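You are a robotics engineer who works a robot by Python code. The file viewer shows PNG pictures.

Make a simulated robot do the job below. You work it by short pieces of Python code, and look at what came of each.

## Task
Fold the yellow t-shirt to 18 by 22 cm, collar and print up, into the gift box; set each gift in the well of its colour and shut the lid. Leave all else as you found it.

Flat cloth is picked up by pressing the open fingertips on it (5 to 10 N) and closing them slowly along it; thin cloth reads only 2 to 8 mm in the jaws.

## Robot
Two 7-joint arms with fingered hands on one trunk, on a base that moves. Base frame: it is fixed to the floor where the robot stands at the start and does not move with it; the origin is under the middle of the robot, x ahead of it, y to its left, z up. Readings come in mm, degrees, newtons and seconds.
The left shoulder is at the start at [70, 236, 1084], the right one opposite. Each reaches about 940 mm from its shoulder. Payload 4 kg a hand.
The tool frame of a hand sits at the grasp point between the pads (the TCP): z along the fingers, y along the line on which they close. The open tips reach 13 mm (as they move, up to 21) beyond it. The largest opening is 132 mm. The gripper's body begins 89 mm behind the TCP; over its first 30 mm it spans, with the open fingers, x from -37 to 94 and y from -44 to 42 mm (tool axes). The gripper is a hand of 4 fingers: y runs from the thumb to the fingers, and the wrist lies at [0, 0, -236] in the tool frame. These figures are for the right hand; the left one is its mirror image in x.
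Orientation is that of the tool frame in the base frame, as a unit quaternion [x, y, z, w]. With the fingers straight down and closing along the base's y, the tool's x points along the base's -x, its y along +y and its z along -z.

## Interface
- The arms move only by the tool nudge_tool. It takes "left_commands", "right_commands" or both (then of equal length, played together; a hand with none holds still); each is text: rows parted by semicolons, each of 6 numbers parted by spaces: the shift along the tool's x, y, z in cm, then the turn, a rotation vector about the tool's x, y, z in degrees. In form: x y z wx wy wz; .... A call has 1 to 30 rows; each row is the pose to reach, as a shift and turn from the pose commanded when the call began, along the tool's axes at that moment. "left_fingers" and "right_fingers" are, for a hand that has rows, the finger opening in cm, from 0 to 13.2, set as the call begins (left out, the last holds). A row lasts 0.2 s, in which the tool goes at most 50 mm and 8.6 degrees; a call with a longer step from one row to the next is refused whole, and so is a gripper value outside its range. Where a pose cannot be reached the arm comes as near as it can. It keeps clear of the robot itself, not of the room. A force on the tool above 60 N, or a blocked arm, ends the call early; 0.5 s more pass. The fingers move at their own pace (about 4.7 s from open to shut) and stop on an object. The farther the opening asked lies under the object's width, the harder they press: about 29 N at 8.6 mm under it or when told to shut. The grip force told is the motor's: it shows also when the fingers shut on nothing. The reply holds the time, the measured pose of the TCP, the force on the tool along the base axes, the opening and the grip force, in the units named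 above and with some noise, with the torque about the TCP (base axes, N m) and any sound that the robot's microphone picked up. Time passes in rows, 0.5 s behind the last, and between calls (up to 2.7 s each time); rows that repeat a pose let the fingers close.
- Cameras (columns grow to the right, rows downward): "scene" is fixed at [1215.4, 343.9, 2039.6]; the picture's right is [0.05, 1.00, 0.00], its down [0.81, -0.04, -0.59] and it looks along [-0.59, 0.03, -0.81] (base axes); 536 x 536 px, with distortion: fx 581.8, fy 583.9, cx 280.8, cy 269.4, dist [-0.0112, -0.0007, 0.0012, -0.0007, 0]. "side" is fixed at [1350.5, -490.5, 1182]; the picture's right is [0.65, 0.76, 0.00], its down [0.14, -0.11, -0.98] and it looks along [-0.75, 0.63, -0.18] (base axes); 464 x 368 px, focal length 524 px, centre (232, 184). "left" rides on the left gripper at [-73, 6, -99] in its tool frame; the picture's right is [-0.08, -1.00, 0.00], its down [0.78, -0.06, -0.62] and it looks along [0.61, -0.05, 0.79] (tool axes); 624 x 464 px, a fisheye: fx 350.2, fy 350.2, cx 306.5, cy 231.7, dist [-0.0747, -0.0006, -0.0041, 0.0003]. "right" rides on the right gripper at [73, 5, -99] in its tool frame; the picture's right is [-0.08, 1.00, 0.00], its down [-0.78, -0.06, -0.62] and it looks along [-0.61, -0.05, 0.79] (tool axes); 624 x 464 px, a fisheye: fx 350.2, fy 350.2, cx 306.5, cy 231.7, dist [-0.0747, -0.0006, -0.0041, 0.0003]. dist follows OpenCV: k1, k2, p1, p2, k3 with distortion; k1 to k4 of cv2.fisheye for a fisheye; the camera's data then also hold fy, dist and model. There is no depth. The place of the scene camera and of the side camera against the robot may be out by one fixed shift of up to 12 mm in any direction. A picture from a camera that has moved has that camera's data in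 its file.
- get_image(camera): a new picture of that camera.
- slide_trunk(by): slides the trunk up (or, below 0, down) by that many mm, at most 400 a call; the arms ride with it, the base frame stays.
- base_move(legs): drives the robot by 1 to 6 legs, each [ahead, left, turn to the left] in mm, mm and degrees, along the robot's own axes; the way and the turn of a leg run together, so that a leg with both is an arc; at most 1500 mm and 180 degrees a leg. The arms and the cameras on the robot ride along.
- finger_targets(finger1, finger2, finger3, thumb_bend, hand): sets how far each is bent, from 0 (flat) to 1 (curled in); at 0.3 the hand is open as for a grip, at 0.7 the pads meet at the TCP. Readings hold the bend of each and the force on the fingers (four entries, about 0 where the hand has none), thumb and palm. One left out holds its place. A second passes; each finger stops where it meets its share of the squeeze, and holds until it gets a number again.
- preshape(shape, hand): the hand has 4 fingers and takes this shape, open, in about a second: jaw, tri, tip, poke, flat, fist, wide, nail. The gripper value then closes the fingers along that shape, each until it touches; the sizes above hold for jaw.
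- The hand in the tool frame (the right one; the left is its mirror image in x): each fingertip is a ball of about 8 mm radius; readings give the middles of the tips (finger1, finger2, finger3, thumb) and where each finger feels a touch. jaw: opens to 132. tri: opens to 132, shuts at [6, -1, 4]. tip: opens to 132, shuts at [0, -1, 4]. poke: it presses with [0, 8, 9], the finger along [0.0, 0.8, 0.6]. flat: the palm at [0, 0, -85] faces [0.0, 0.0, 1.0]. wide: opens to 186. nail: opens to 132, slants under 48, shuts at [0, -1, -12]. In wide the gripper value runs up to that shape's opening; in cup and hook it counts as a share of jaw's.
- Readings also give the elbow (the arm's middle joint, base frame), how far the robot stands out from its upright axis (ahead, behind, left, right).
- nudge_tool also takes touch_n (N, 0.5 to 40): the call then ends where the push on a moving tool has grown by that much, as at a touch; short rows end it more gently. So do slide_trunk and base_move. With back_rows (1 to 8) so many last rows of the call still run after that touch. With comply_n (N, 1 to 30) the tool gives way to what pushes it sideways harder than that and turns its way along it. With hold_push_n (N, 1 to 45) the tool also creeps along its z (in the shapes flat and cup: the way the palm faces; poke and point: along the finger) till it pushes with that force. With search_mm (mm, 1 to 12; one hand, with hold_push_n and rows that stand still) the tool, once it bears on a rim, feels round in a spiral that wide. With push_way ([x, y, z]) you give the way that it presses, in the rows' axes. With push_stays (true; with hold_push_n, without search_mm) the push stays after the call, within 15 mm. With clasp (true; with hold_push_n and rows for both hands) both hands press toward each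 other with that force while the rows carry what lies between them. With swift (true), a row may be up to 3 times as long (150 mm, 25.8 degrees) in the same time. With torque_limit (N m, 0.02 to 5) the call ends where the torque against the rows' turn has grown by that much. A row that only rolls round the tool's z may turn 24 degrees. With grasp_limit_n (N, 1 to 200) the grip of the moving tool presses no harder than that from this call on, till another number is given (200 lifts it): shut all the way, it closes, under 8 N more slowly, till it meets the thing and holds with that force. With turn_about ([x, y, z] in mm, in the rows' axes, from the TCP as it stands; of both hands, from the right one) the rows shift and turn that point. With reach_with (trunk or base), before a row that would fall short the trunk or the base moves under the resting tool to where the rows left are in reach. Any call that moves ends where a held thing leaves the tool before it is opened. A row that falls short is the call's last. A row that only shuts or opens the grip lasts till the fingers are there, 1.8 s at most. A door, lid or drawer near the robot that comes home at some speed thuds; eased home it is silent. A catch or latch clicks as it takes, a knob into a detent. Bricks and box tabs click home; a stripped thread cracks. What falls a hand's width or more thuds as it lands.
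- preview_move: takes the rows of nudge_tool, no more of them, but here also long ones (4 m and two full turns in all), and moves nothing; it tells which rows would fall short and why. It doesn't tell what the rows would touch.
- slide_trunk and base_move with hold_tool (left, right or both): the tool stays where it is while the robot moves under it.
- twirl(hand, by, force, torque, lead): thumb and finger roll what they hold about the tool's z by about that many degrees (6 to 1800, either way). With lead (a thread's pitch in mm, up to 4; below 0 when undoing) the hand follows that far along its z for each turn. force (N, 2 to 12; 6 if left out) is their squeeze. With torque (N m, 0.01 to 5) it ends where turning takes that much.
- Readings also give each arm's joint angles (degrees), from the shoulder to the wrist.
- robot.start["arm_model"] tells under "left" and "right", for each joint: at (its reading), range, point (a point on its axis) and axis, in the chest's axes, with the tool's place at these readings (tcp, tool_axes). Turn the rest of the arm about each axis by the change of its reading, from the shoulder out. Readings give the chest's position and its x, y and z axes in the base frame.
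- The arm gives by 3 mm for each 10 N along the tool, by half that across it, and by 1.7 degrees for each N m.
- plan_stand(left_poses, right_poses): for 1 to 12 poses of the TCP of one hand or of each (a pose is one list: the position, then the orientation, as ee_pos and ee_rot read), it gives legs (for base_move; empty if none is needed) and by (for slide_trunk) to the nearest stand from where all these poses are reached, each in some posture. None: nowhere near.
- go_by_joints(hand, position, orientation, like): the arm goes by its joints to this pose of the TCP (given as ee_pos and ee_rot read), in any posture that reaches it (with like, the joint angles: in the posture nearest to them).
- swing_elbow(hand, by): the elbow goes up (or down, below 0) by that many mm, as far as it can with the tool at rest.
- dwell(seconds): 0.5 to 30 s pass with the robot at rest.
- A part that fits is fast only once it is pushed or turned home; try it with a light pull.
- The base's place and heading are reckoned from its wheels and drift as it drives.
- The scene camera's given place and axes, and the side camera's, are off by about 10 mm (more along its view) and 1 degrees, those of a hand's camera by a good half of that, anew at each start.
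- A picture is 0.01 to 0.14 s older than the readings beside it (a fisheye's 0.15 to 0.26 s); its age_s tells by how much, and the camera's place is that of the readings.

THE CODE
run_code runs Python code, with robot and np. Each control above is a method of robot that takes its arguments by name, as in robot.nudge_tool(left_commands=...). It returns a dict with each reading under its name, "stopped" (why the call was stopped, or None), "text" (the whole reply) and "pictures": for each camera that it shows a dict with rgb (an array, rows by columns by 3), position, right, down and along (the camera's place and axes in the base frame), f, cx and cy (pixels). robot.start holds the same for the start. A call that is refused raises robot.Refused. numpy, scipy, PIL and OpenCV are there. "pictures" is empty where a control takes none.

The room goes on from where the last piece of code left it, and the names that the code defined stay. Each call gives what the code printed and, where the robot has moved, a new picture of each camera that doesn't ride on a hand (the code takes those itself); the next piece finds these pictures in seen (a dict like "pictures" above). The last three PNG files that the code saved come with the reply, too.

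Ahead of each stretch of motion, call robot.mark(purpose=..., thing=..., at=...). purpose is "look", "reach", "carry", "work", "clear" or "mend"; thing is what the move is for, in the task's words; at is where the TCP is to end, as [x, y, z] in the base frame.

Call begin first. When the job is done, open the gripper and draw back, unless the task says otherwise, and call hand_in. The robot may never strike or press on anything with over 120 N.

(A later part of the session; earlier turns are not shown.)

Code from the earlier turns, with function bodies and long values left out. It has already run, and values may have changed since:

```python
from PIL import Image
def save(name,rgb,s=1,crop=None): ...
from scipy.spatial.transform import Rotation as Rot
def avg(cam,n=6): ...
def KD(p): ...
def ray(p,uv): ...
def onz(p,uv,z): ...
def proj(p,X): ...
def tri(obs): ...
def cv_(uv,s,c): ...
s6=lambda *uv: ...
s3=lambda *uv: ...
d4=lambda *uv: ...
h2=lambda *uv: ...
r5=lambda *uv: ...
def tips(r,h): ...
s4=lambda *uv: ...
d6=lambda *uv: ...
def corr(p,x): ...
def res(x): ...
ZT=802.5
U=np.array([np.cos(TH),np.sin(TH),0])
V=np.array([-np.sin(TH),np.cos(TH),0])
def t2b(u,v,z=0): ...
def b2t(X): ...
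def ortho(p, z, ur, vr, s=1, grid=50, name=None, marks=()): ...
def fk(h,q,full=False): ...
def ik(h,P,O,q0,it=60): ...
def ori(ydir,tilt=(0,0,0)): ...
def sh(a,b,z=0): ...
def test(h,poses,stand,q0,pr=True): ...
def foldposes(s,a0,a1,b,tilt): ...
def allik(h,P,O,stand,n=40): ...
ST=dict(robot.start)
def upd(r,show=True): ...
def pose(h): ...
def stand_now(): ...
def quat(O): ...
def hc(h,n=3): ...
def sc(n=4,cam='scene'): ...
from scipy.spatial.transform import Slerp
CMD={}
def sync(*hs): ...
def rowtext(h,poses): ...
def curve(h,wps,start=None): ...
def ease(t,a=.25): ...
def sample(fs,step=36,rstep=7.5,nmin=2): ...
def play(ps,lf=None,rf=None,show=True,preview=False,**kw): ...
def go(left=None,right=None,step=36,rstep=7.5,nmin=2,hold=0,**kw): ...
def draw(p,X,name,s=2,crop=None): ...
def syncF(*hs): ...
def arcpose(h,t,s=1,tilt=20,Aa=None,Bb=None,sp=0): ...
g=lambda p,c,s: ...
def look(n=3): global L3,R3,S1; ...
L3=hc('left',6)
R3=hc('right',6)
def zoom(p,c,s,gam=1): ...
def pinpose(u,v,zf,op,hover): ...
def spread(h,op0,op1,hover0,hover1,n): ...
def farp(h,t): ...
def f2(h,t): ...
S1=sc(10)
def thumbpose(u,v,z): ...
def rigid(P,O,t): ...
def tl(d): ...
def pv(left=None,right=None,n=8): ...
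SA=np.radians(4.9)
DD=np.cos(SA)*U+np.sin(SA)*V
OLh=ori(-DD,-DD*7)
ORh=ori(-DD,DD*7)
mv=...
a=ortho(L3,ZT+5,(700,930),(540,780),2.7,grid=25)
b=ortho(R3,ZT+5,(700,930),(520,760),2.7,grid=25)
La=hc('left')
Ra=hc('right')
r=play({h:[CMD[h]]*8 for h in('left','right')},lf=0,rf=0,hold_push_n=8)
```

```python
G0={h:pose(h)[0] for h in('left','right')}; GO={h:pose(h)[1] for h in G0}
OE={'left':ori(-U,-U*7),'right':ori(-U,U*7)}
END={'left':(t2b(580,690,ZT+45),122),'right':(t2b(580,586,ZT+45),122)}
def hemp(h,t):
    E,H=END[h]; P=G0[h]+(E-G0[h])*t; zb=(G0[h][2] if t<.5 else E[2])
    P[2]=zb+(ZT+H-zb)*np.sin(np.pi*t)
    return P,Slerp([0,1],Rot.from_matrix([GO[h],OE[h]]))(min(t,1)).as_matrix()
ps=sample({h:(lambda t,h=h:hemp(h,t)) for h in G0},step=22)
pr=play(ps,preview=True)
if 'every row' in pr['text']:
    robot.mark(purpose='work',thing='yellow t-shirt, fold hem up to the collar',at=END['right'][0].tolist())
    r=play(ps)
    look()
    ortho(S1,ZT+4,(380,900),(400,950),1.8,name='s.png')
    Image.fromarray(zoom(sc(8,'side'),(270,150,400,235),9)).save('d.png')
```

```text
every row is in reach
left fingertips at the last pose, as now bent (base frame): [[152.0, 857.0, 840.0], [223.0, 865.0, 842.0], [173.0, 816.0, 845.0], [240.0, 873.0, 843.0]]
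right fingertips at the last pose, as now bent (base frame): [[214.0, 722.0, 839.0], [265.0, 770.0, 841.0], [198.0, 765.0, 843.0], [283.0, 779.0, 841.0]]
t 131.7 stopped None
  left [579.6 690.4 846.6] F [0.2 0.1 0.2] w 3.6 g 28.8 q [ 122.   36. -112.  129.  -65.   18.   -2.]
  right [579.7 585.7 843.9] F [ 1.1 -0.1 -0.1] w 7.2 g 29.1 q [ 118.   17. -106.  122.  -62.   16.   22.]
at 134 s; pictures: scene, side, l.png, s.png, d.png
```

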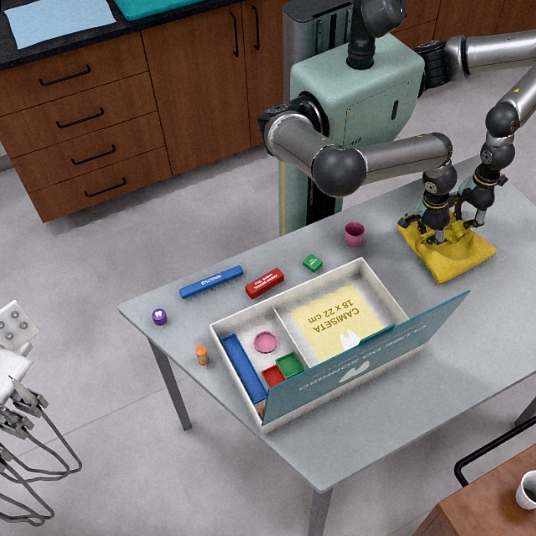

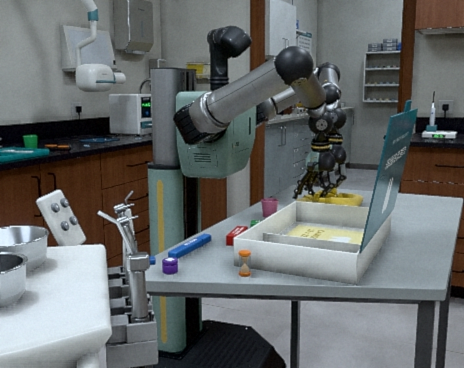

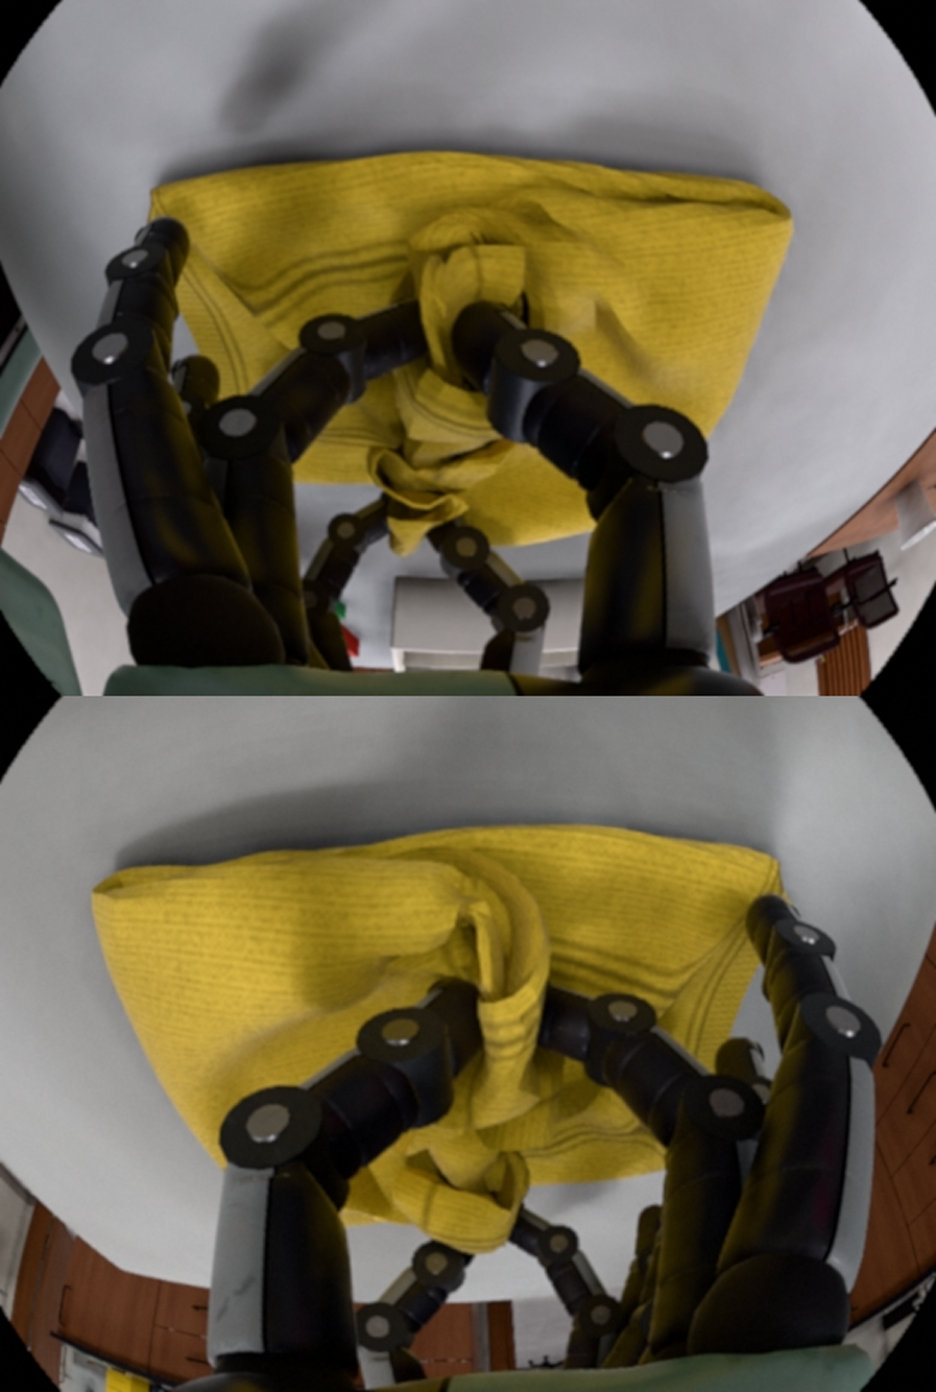

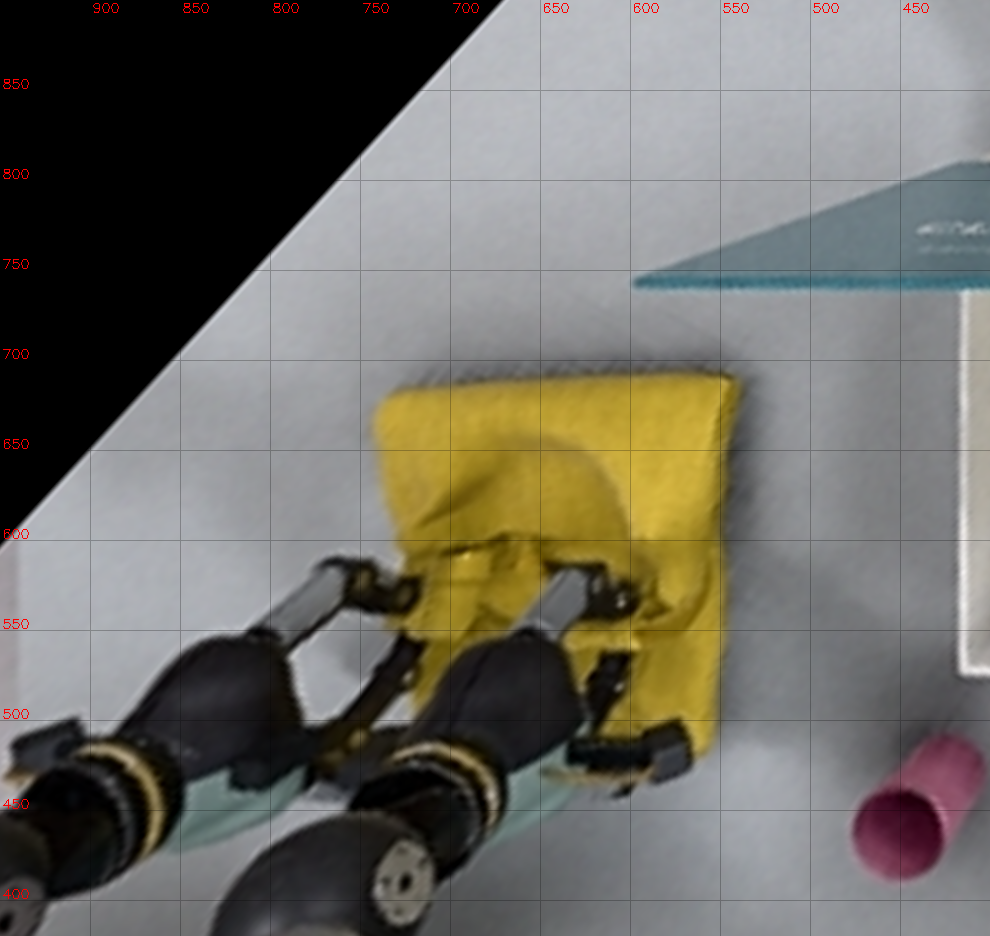

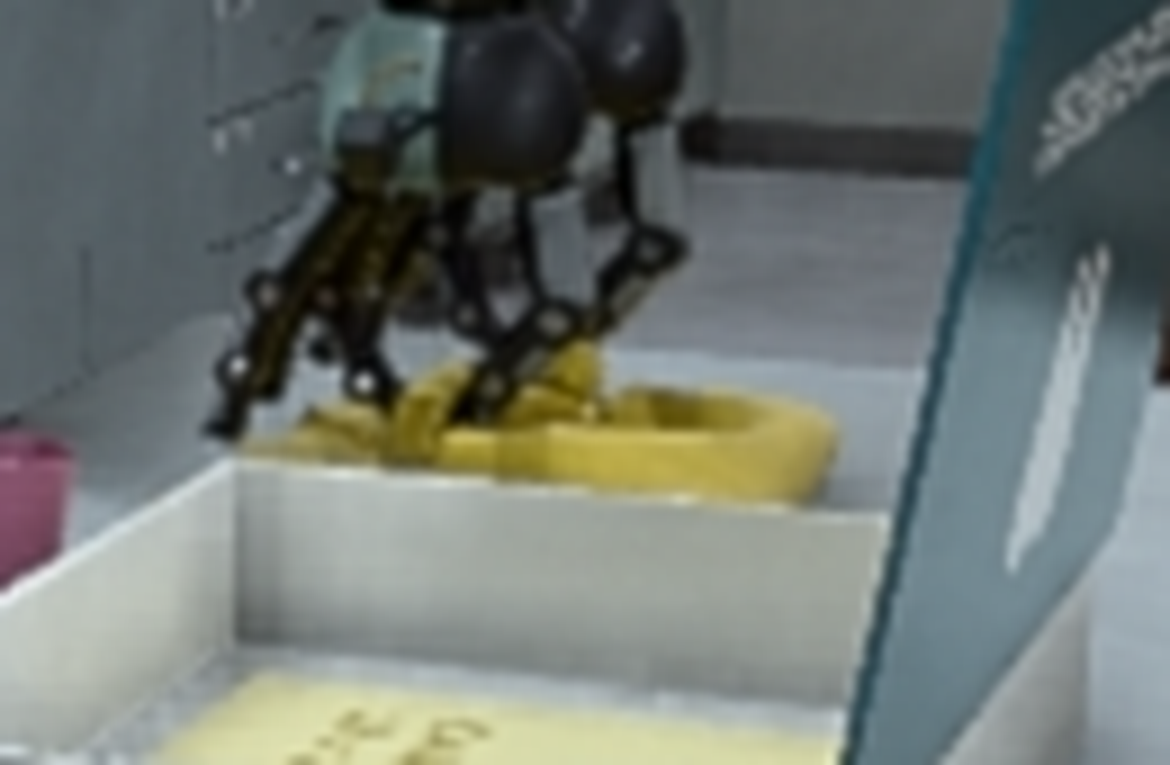

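```python
D1=sc(8,'side')
h15=lambda x,y:cv_((x,y%696),1.5,(0,0))
def so(x,y,s=1.8,ur=900,vr=950,z=ZT+4): return proj(S1,t2b(ur-y/s,vr-x/s,z))[0]
def T(*obs):
    X,e=tri(obs); return b2t(X),e
print('fold L',T((L3,h15(791,218)),(S1,so(378,403))))
print('fold R',T((R3,h15(93,892)),(S1,so(738,380))))
print('fold R side',T((R3,h15(93,892)),(D1,cv_((835,440),9,(270,150)))))
print('shoulder L',[b2t(onz(L3,h15(153,189),ZT+z)) for z in(3,10,20)])
print('shoulder R',[b2t(onz(R3,h15(778,860),ZT+z)) for z in(3,10,20)])
a=ortho(L3,ZT+12,(430,740),(520,780),2.4,grid=25);b=ortho(R3,ZT+12,(430,740),(500,760),2.4,grid=25)
Image.fromarray(np.hstack([a,b])).save('d.png')
Image.fromarray(zoom(S1,(385,190,520,300),8)).save('s.png')
```

```text
fold L (array([679.7, 727.6, 818.4]), [3.6, 3.6])
fold R (array([691.6, 541.5, 813. ]), [4.7, 4.7])
fold R side (array([703.1, 550.5, 834.4]), [22.1, 22.1])
shoulder L [array([473.9, 711.1, 805.5]), array([479.1, 714.7, 812.5]), array([486.4, 719.8, 822.5])]
shoulder R [array([478.9, 558.9, 805.5]), array([484.1, 555.8, 812.5]), array([491.6, 551.4, 822.5])]
at 136 s; pictures: d.png, s.png
```

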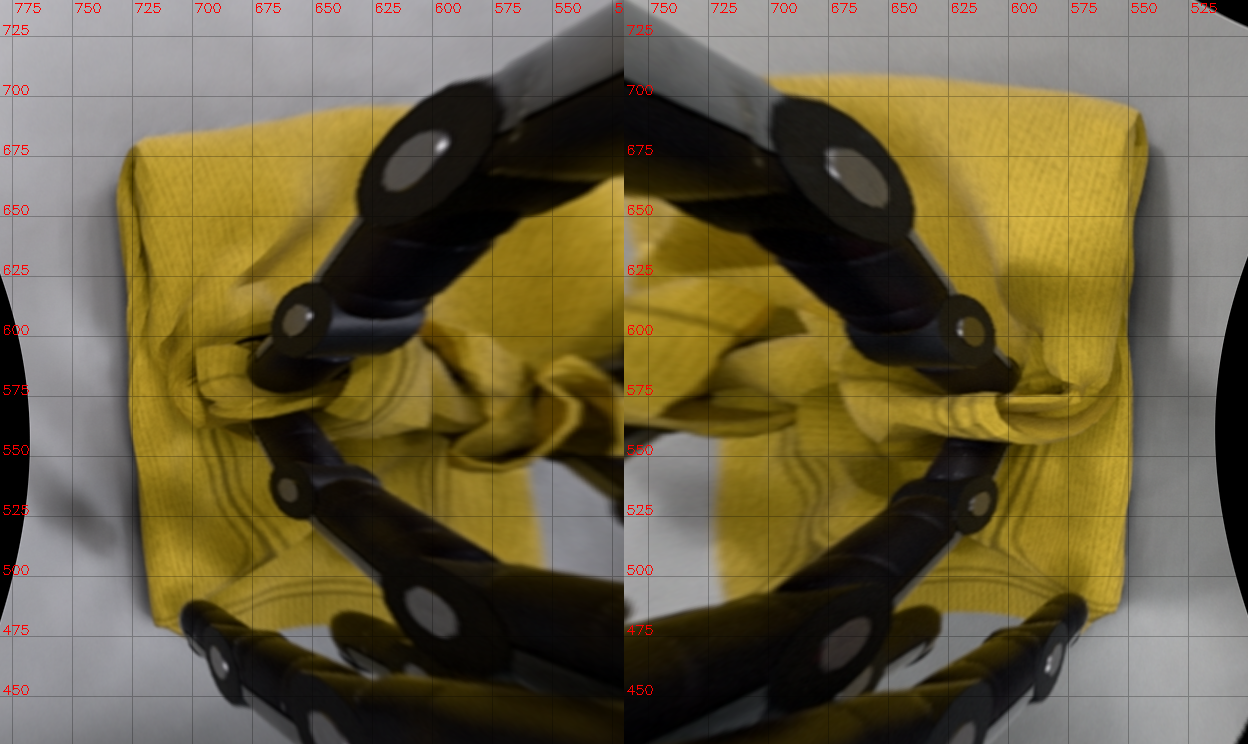

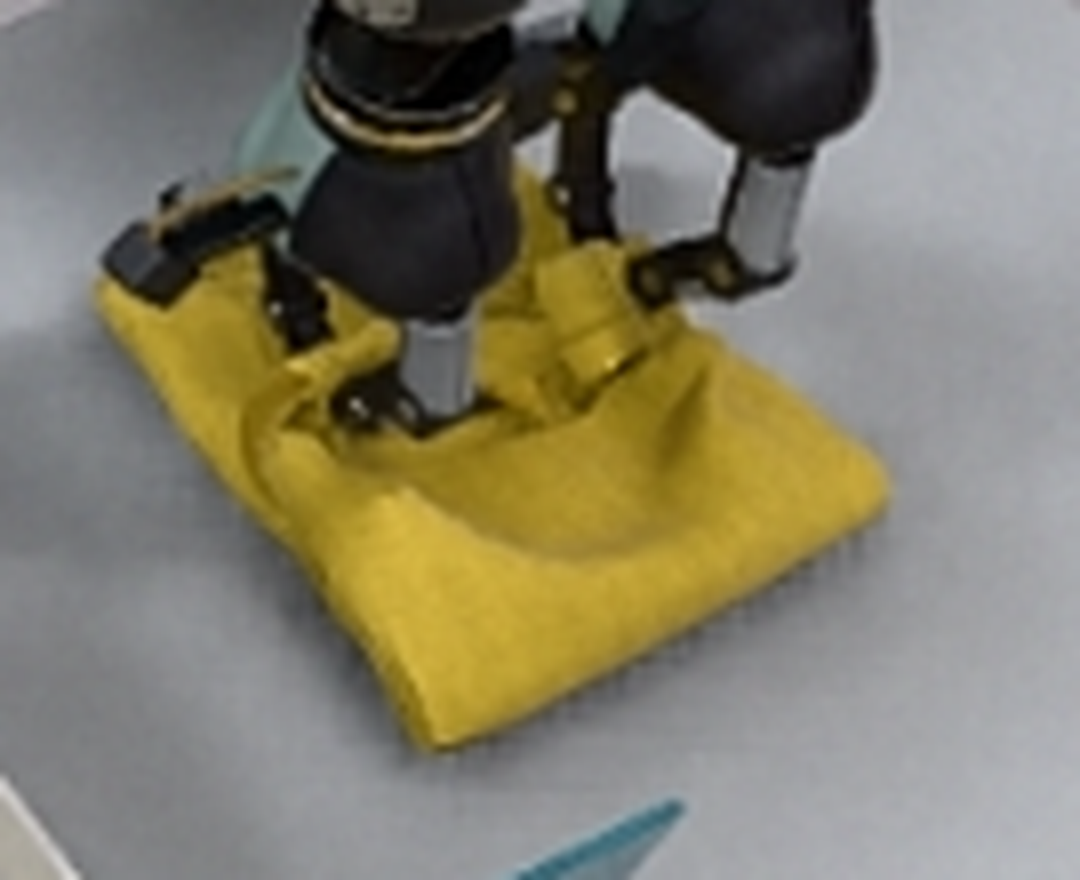

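```python
syncF()
robot.mark(purpose='work',thing='yellow t-shirt, lay hem flat',at=t2b(512,586,ZT+30).tolist())
seq=[(2,0),(5,0),(9,0),(13,0),(17,1),(22,2),(29,4),(38,7),(48,10),(57,13),(64,14),(68,14)]
ps={h:[(t2b(580-x,b2t(CMD[h][0])[1],ZT+43-z),OE[h]) for x,z in seq] for h in('left','right')}
pr=play(ps,preview=True)
if 'every row' in pr['text']:
    r=play(ps,lf=34,rf=34)
    look()
    Image.fromarray(zoom(S1,(375,180,520,300),8)).save('s.png')
    Image.fromarray(zoom(sc(8,'side'),(270,150,400,235),9)).save('d.png')
```

```text
every row is in reach
left fingertips at the last pose, as now bent (base frame): [[93.0, 829.0, 824.0], [162.0, 836.0, 826.0], [112.0, 788.0, 830.0], [179.0, 845.0, 828.0]]
right fingertips at the last pose, as now bent (base frame): [[156.0, 695.0, 823.0], [203.0, 742.0, 828.0], [137.0, 736.0, 829.0], [221.0, 750.0, 828.0]]
t 139.4 stopped None
  left [512.5 690.5 830.5] F [0.4 0.  0.3] w 34.0 g 0.0 q [ 120.   38. -110.  142.  -64.   13.    8.]
  right [512.5 586.1 831.1] F [1.2 0.2 0.1] w 35.2 g 0.1 q [ 117.   14. -103.  132.  -62.   11.   35.]
at 139 s; pictures: scene, side, l.png, s.png, d.png
```

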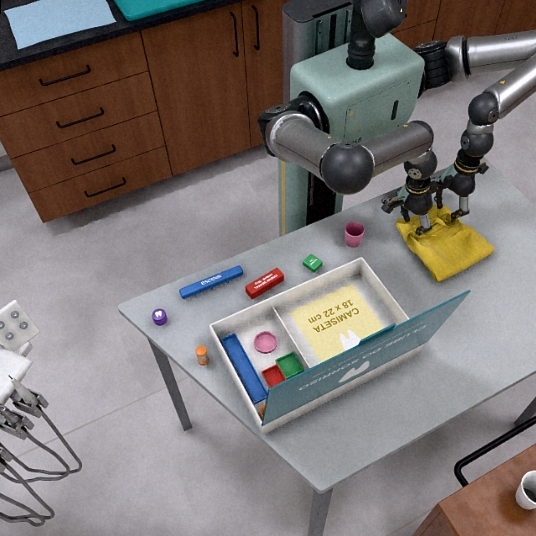

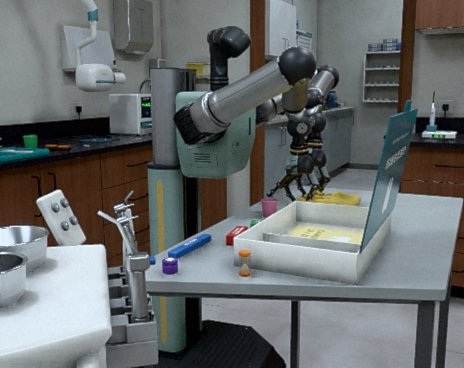

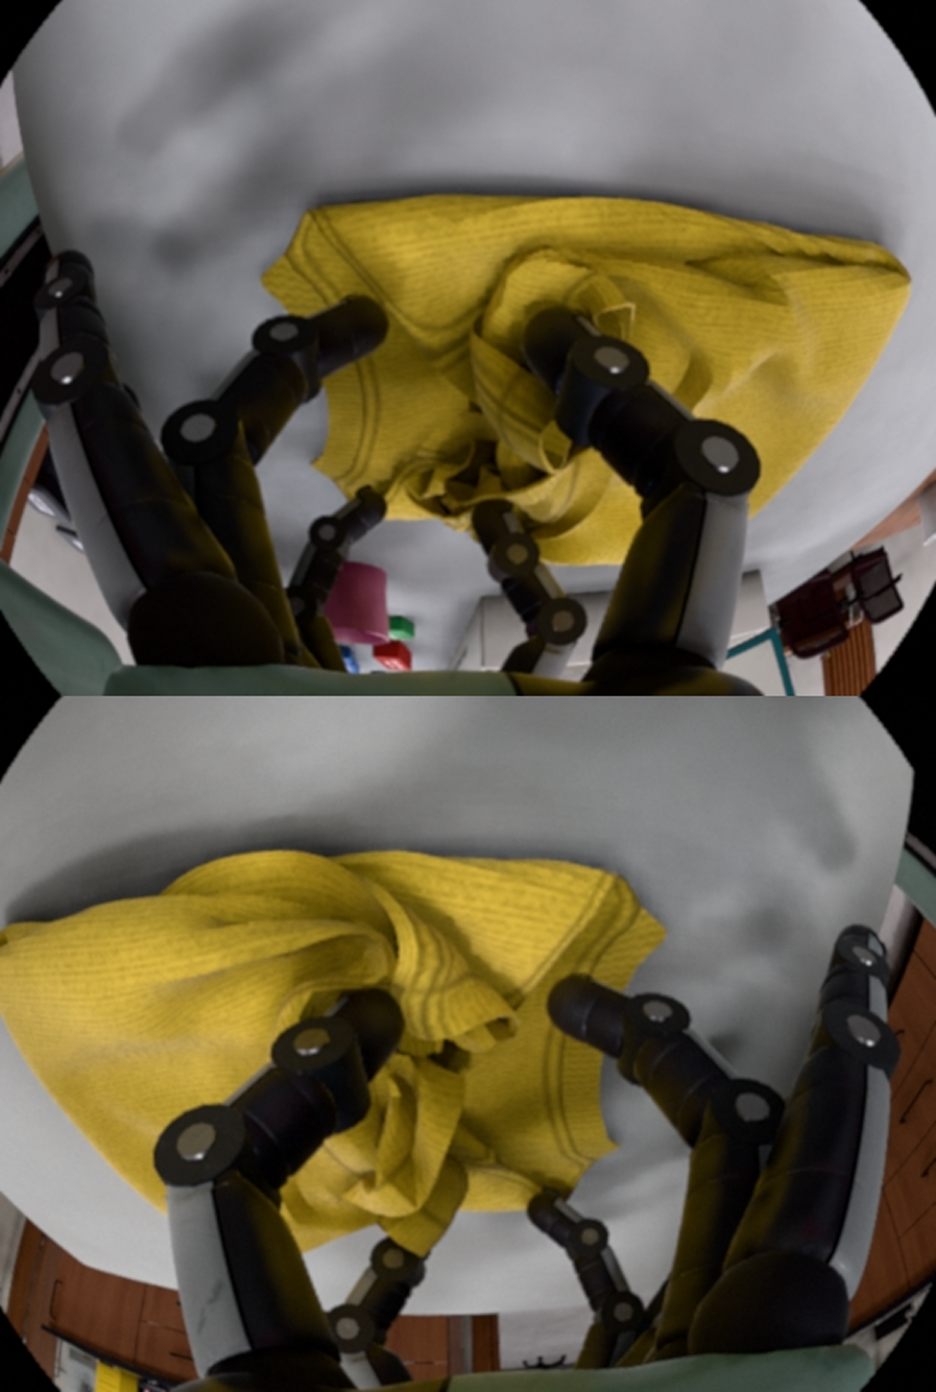

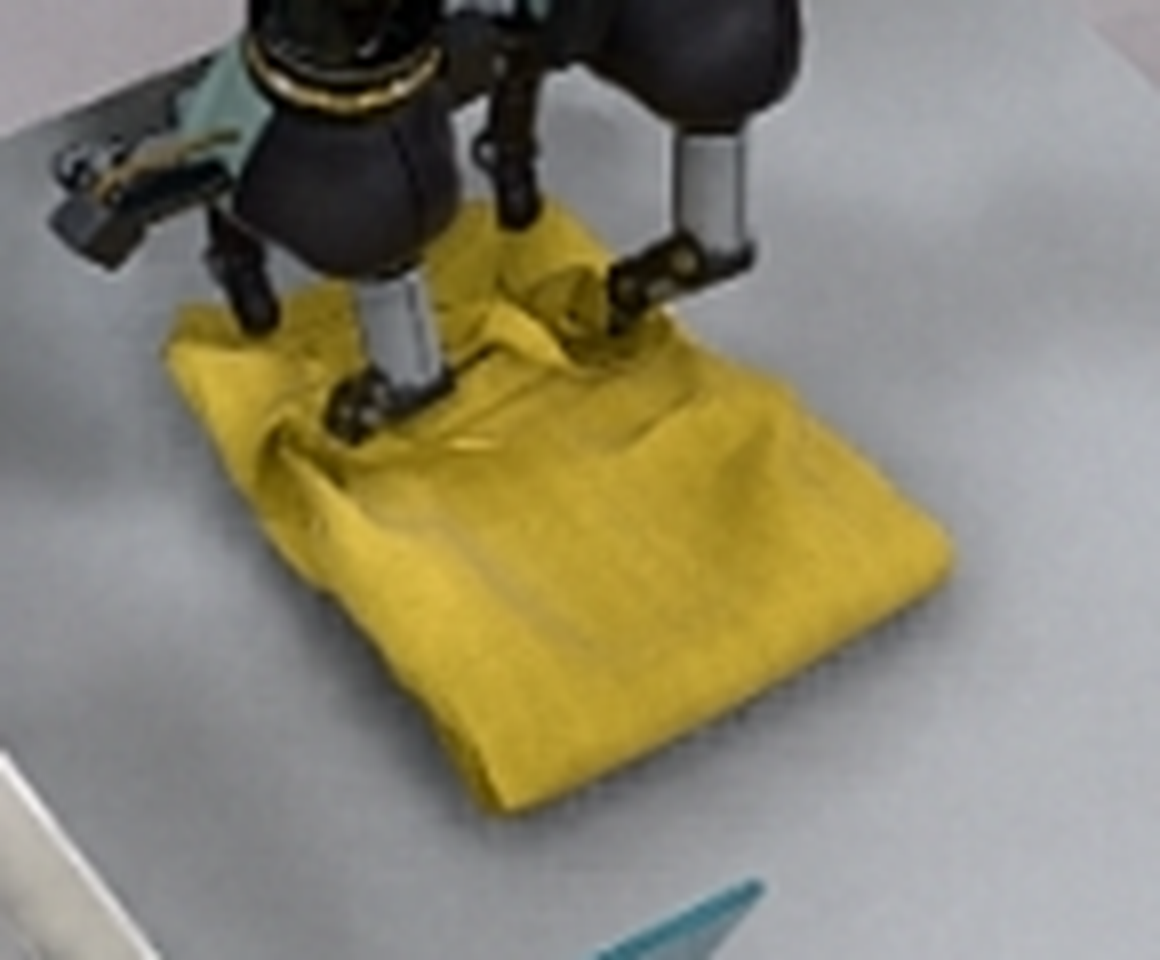

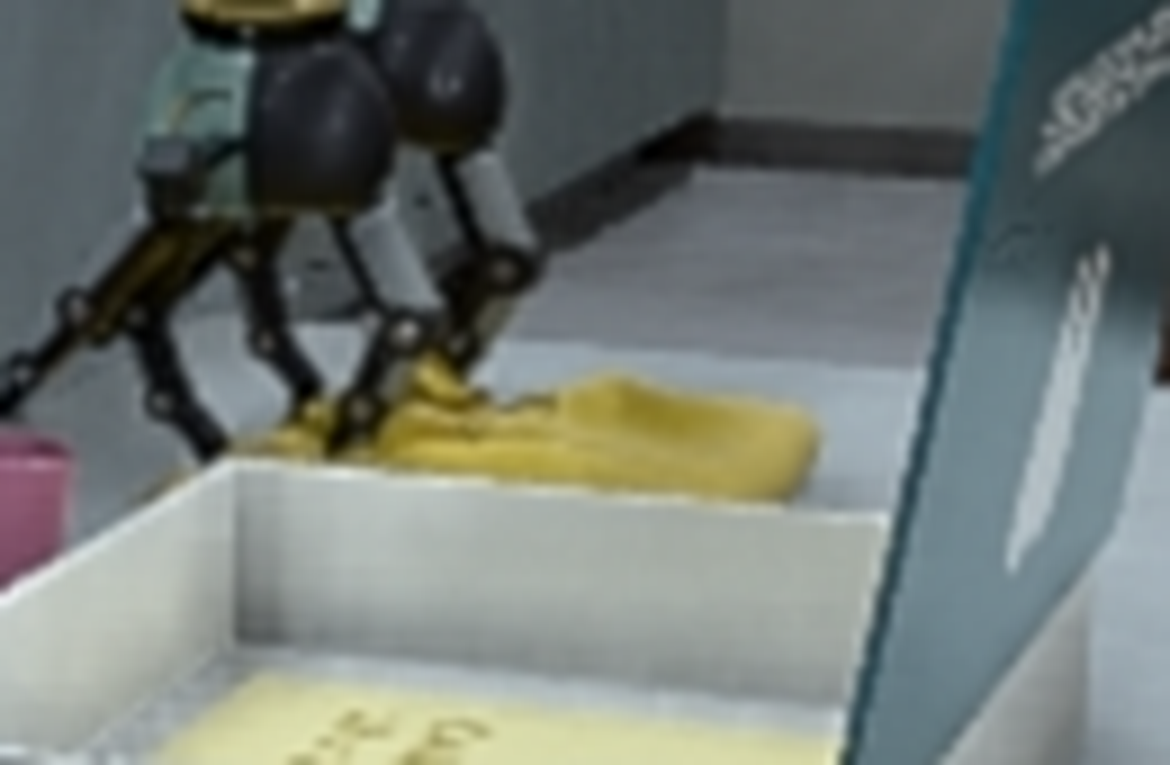

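```python
OE={'left':ori(-U,-U*5),'right':ori(-U,U*5)}
robot.mark(purpose='reach',thing='yellow t-shirt, fold edge',at=t2b(678,572,816).tolist())
r=go(left=[t2b(516,692,865),(t2b(590,698,885),OE['left']),t2b(668,700,866)],right=[t2b(516,584,865),(t2b(590,575,885),OE['right']),t2b(676,572,866)],lf=38,rf=38)
look()
ortho(S1,ZT+4,(380,900),(400,950),1.8,name='s.png')
a=ortho(L3,ZT+14,(430,740),(520,780),2.4,grid=25);b=ortho(R3,ZT+14,(430,740),(500,760),2.4,grid=25)
Image.fromarray(np.hstack([a,b])).save('d.png')
```

```text
t 141.7 stopped None
  left [668.  699.7 865.4] F [ 0.1 -0.2 -0.2] w 37.6 g 0.0 q [ 121.   30. -115.  110.  -68.   24.  -16.]
  right [676.3 571.6 866.5] F [0.6 0.2 0.1] w 38.0 g 0.0 q [ 120.   16. -112.  105.  -65.   24.    5.]
at 142 s; pictures: scene, side, l.png, s.png, d.png
```

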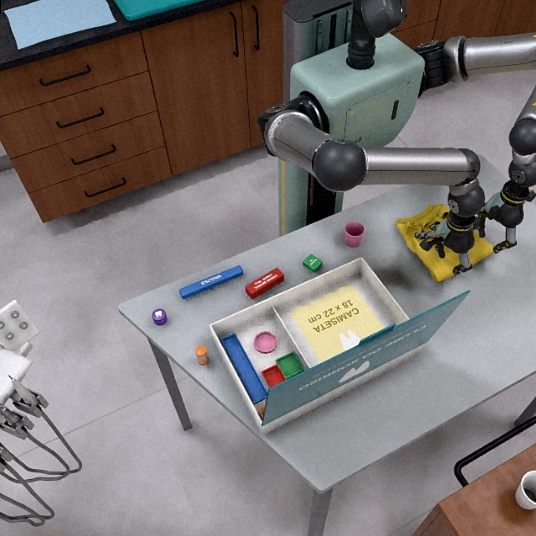

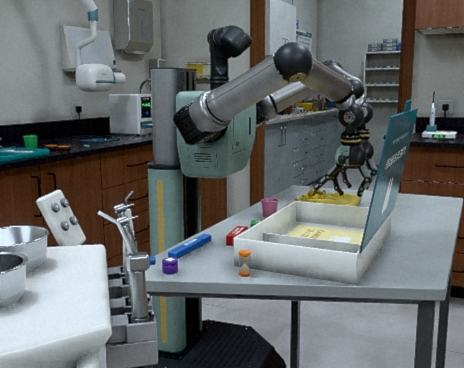

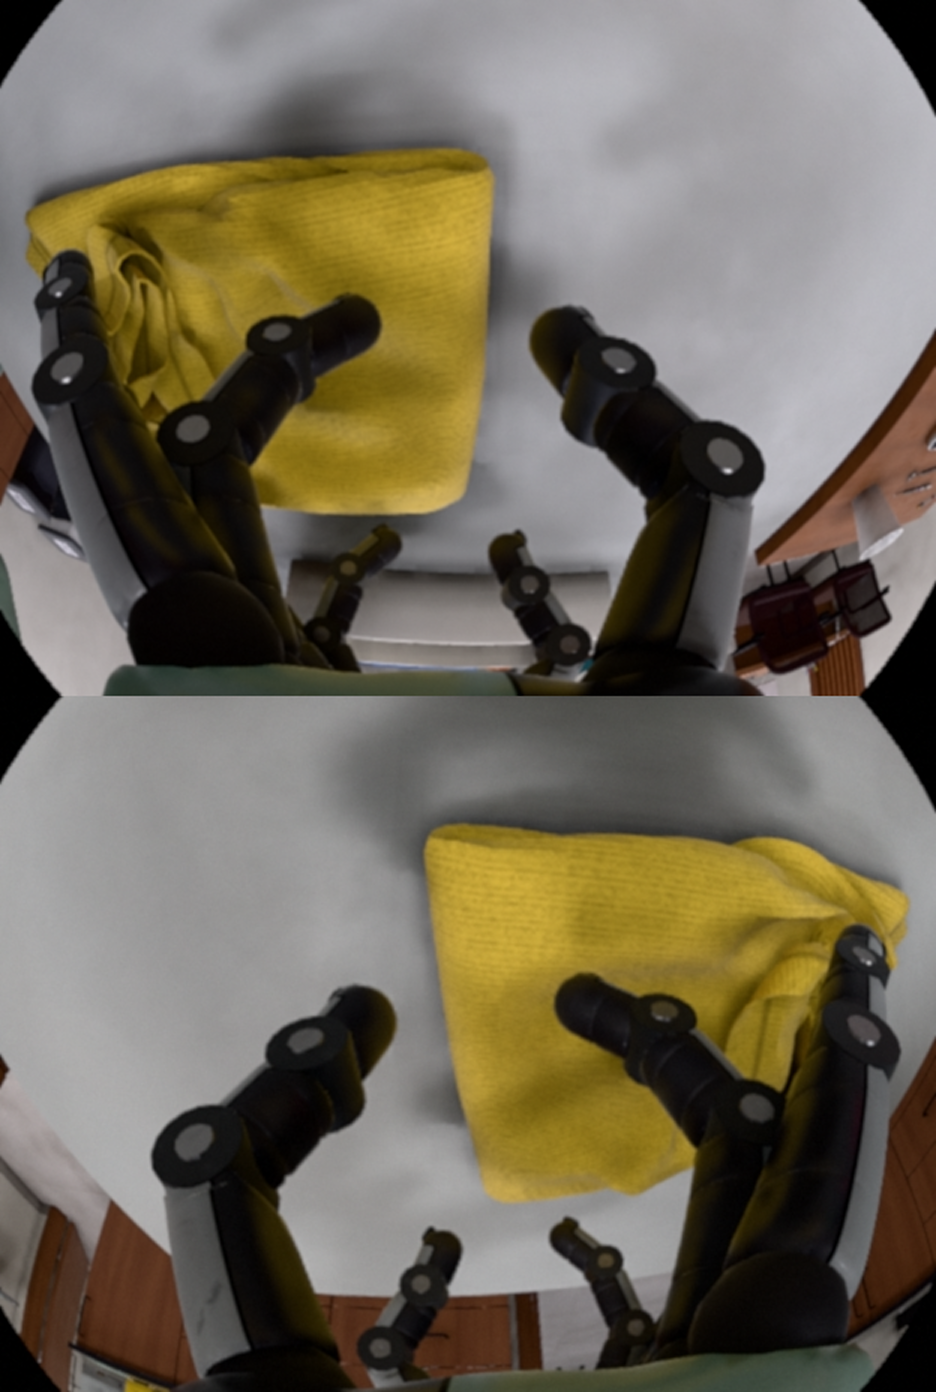

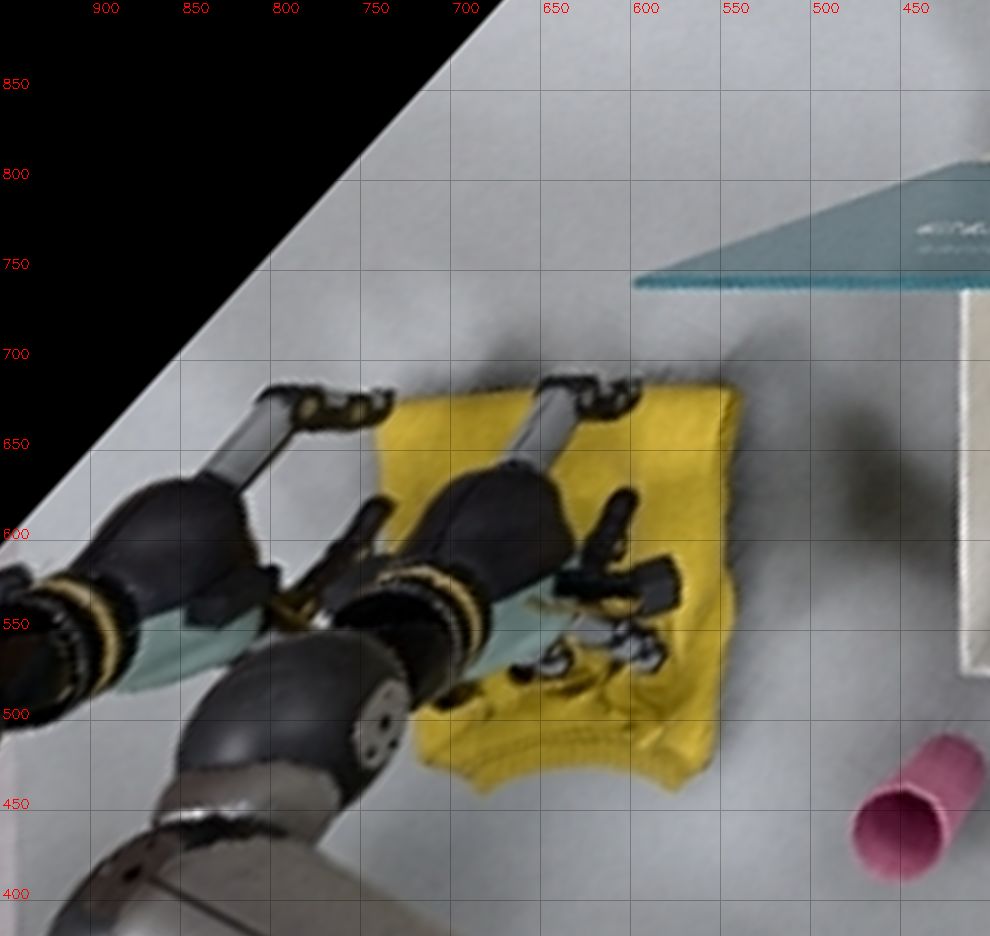

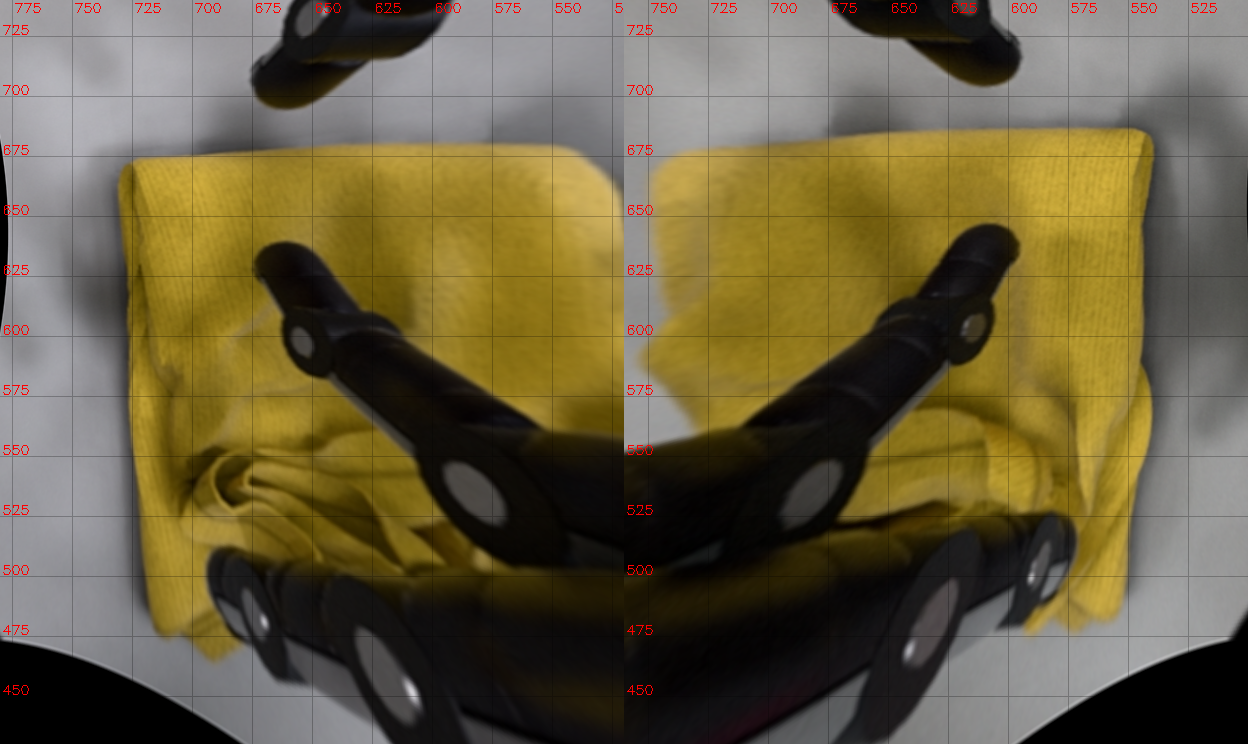

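```python
OP={h:Rot.from_rotvec(V*np.radians(3.5)).as_matrix()@OE[h] for h in OE}
r=go(left=[(t2b(664,703,825),OP['left'])],right=[(t2b(675,569,824),OP['right'])],step=12,nmin=5)
r=play({h:[CMD[h]]*7 for h in('left','right')},hold_push_n=7); syncF()
for h in('left','right'): print(b2t(tips(ST,h)))
La=hc('left');Ra=hc('right')
robot.mark(purpose='work',thing='yellow t-shirt, pinch fold edge',at=CMD['right'][0].tolist())
r=play({h:[CMD[h]]*8 for h in('left','right')},lf=0,rf=0,hold_push_n=7); syncF()
for h in('left','right'): print(ST[h+'_fingertips'],r.get(h+'_touch'))
look()
Image.fromarray(np.vstack([np.hstack([zoom(p,(190,90,430,340),2.2,.7) for p in pp]) for pp in((La,Ra),(L3,R3))])).save('d.png')
```

```text
t 143.0 stopped None
  left [664.4 702.6 824.5] F [ 0.6 -0.2  0.4] w 37.6 g 0.0 q [ 116.   28. -116.  107.  -66.   23.  -17.]
  right [676.4 568.6 824.5] F [0.3 0.2 0.5] w 38.0 g 0.0 q [ 115.   16. -114.  102.  -63.   22.    3.]
t 144.7 stopped None
  left [664.1 701.9 819.4] F [0.7 0.8 6.1] w 38.0 g 0.0 q [ 116.   28. -117.  107.  -66.   22.  -17.]
  right [675.5 569.3 820.2] F [ 0.4 -0.5  6.3] w 36.8 g 0.0 q [ 115.   16. -114.  102.  -63.   22.    3.]
[[561.9 726.2 835.4]
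 [638.  702.  816.1]
 [562.9 679.9 839.7]
 [693.2 701.7 813. ]]
[[575.  545.3 834.5]
 [649.4 569.2 816.8]
 [575.1 592.  839.1]
 [703.9 569.8 814.8]]
t 148.8 stopped None
  left [663.9 701.5 817.6] F [-0.3 -0.6  6.8] w 9.6 g 28.9 q [ 116.   28. -117.  107.  -66.   22.  -17.]
  right [675.1 569.6 819.7] F [-0.3  0.1  6.6] w 10.0 g 29.3 q [ 114.   16. -114.  102.  -63.   22.    3.]
[[-22.8, 79.0, 2.7], [-0.4, 18.1, 3.3], [23.4, 78.0, 2.8], [0.0, -1.3, 1.4]] None
[[23.5, 80.3, 3.3], [0.1, 20.0, 4.3], [-23.1, 85.2, 1.4], [0.0, -2.0, 2.0]] None
at 150 s; pictures: scene, side, l.png, d.png
```

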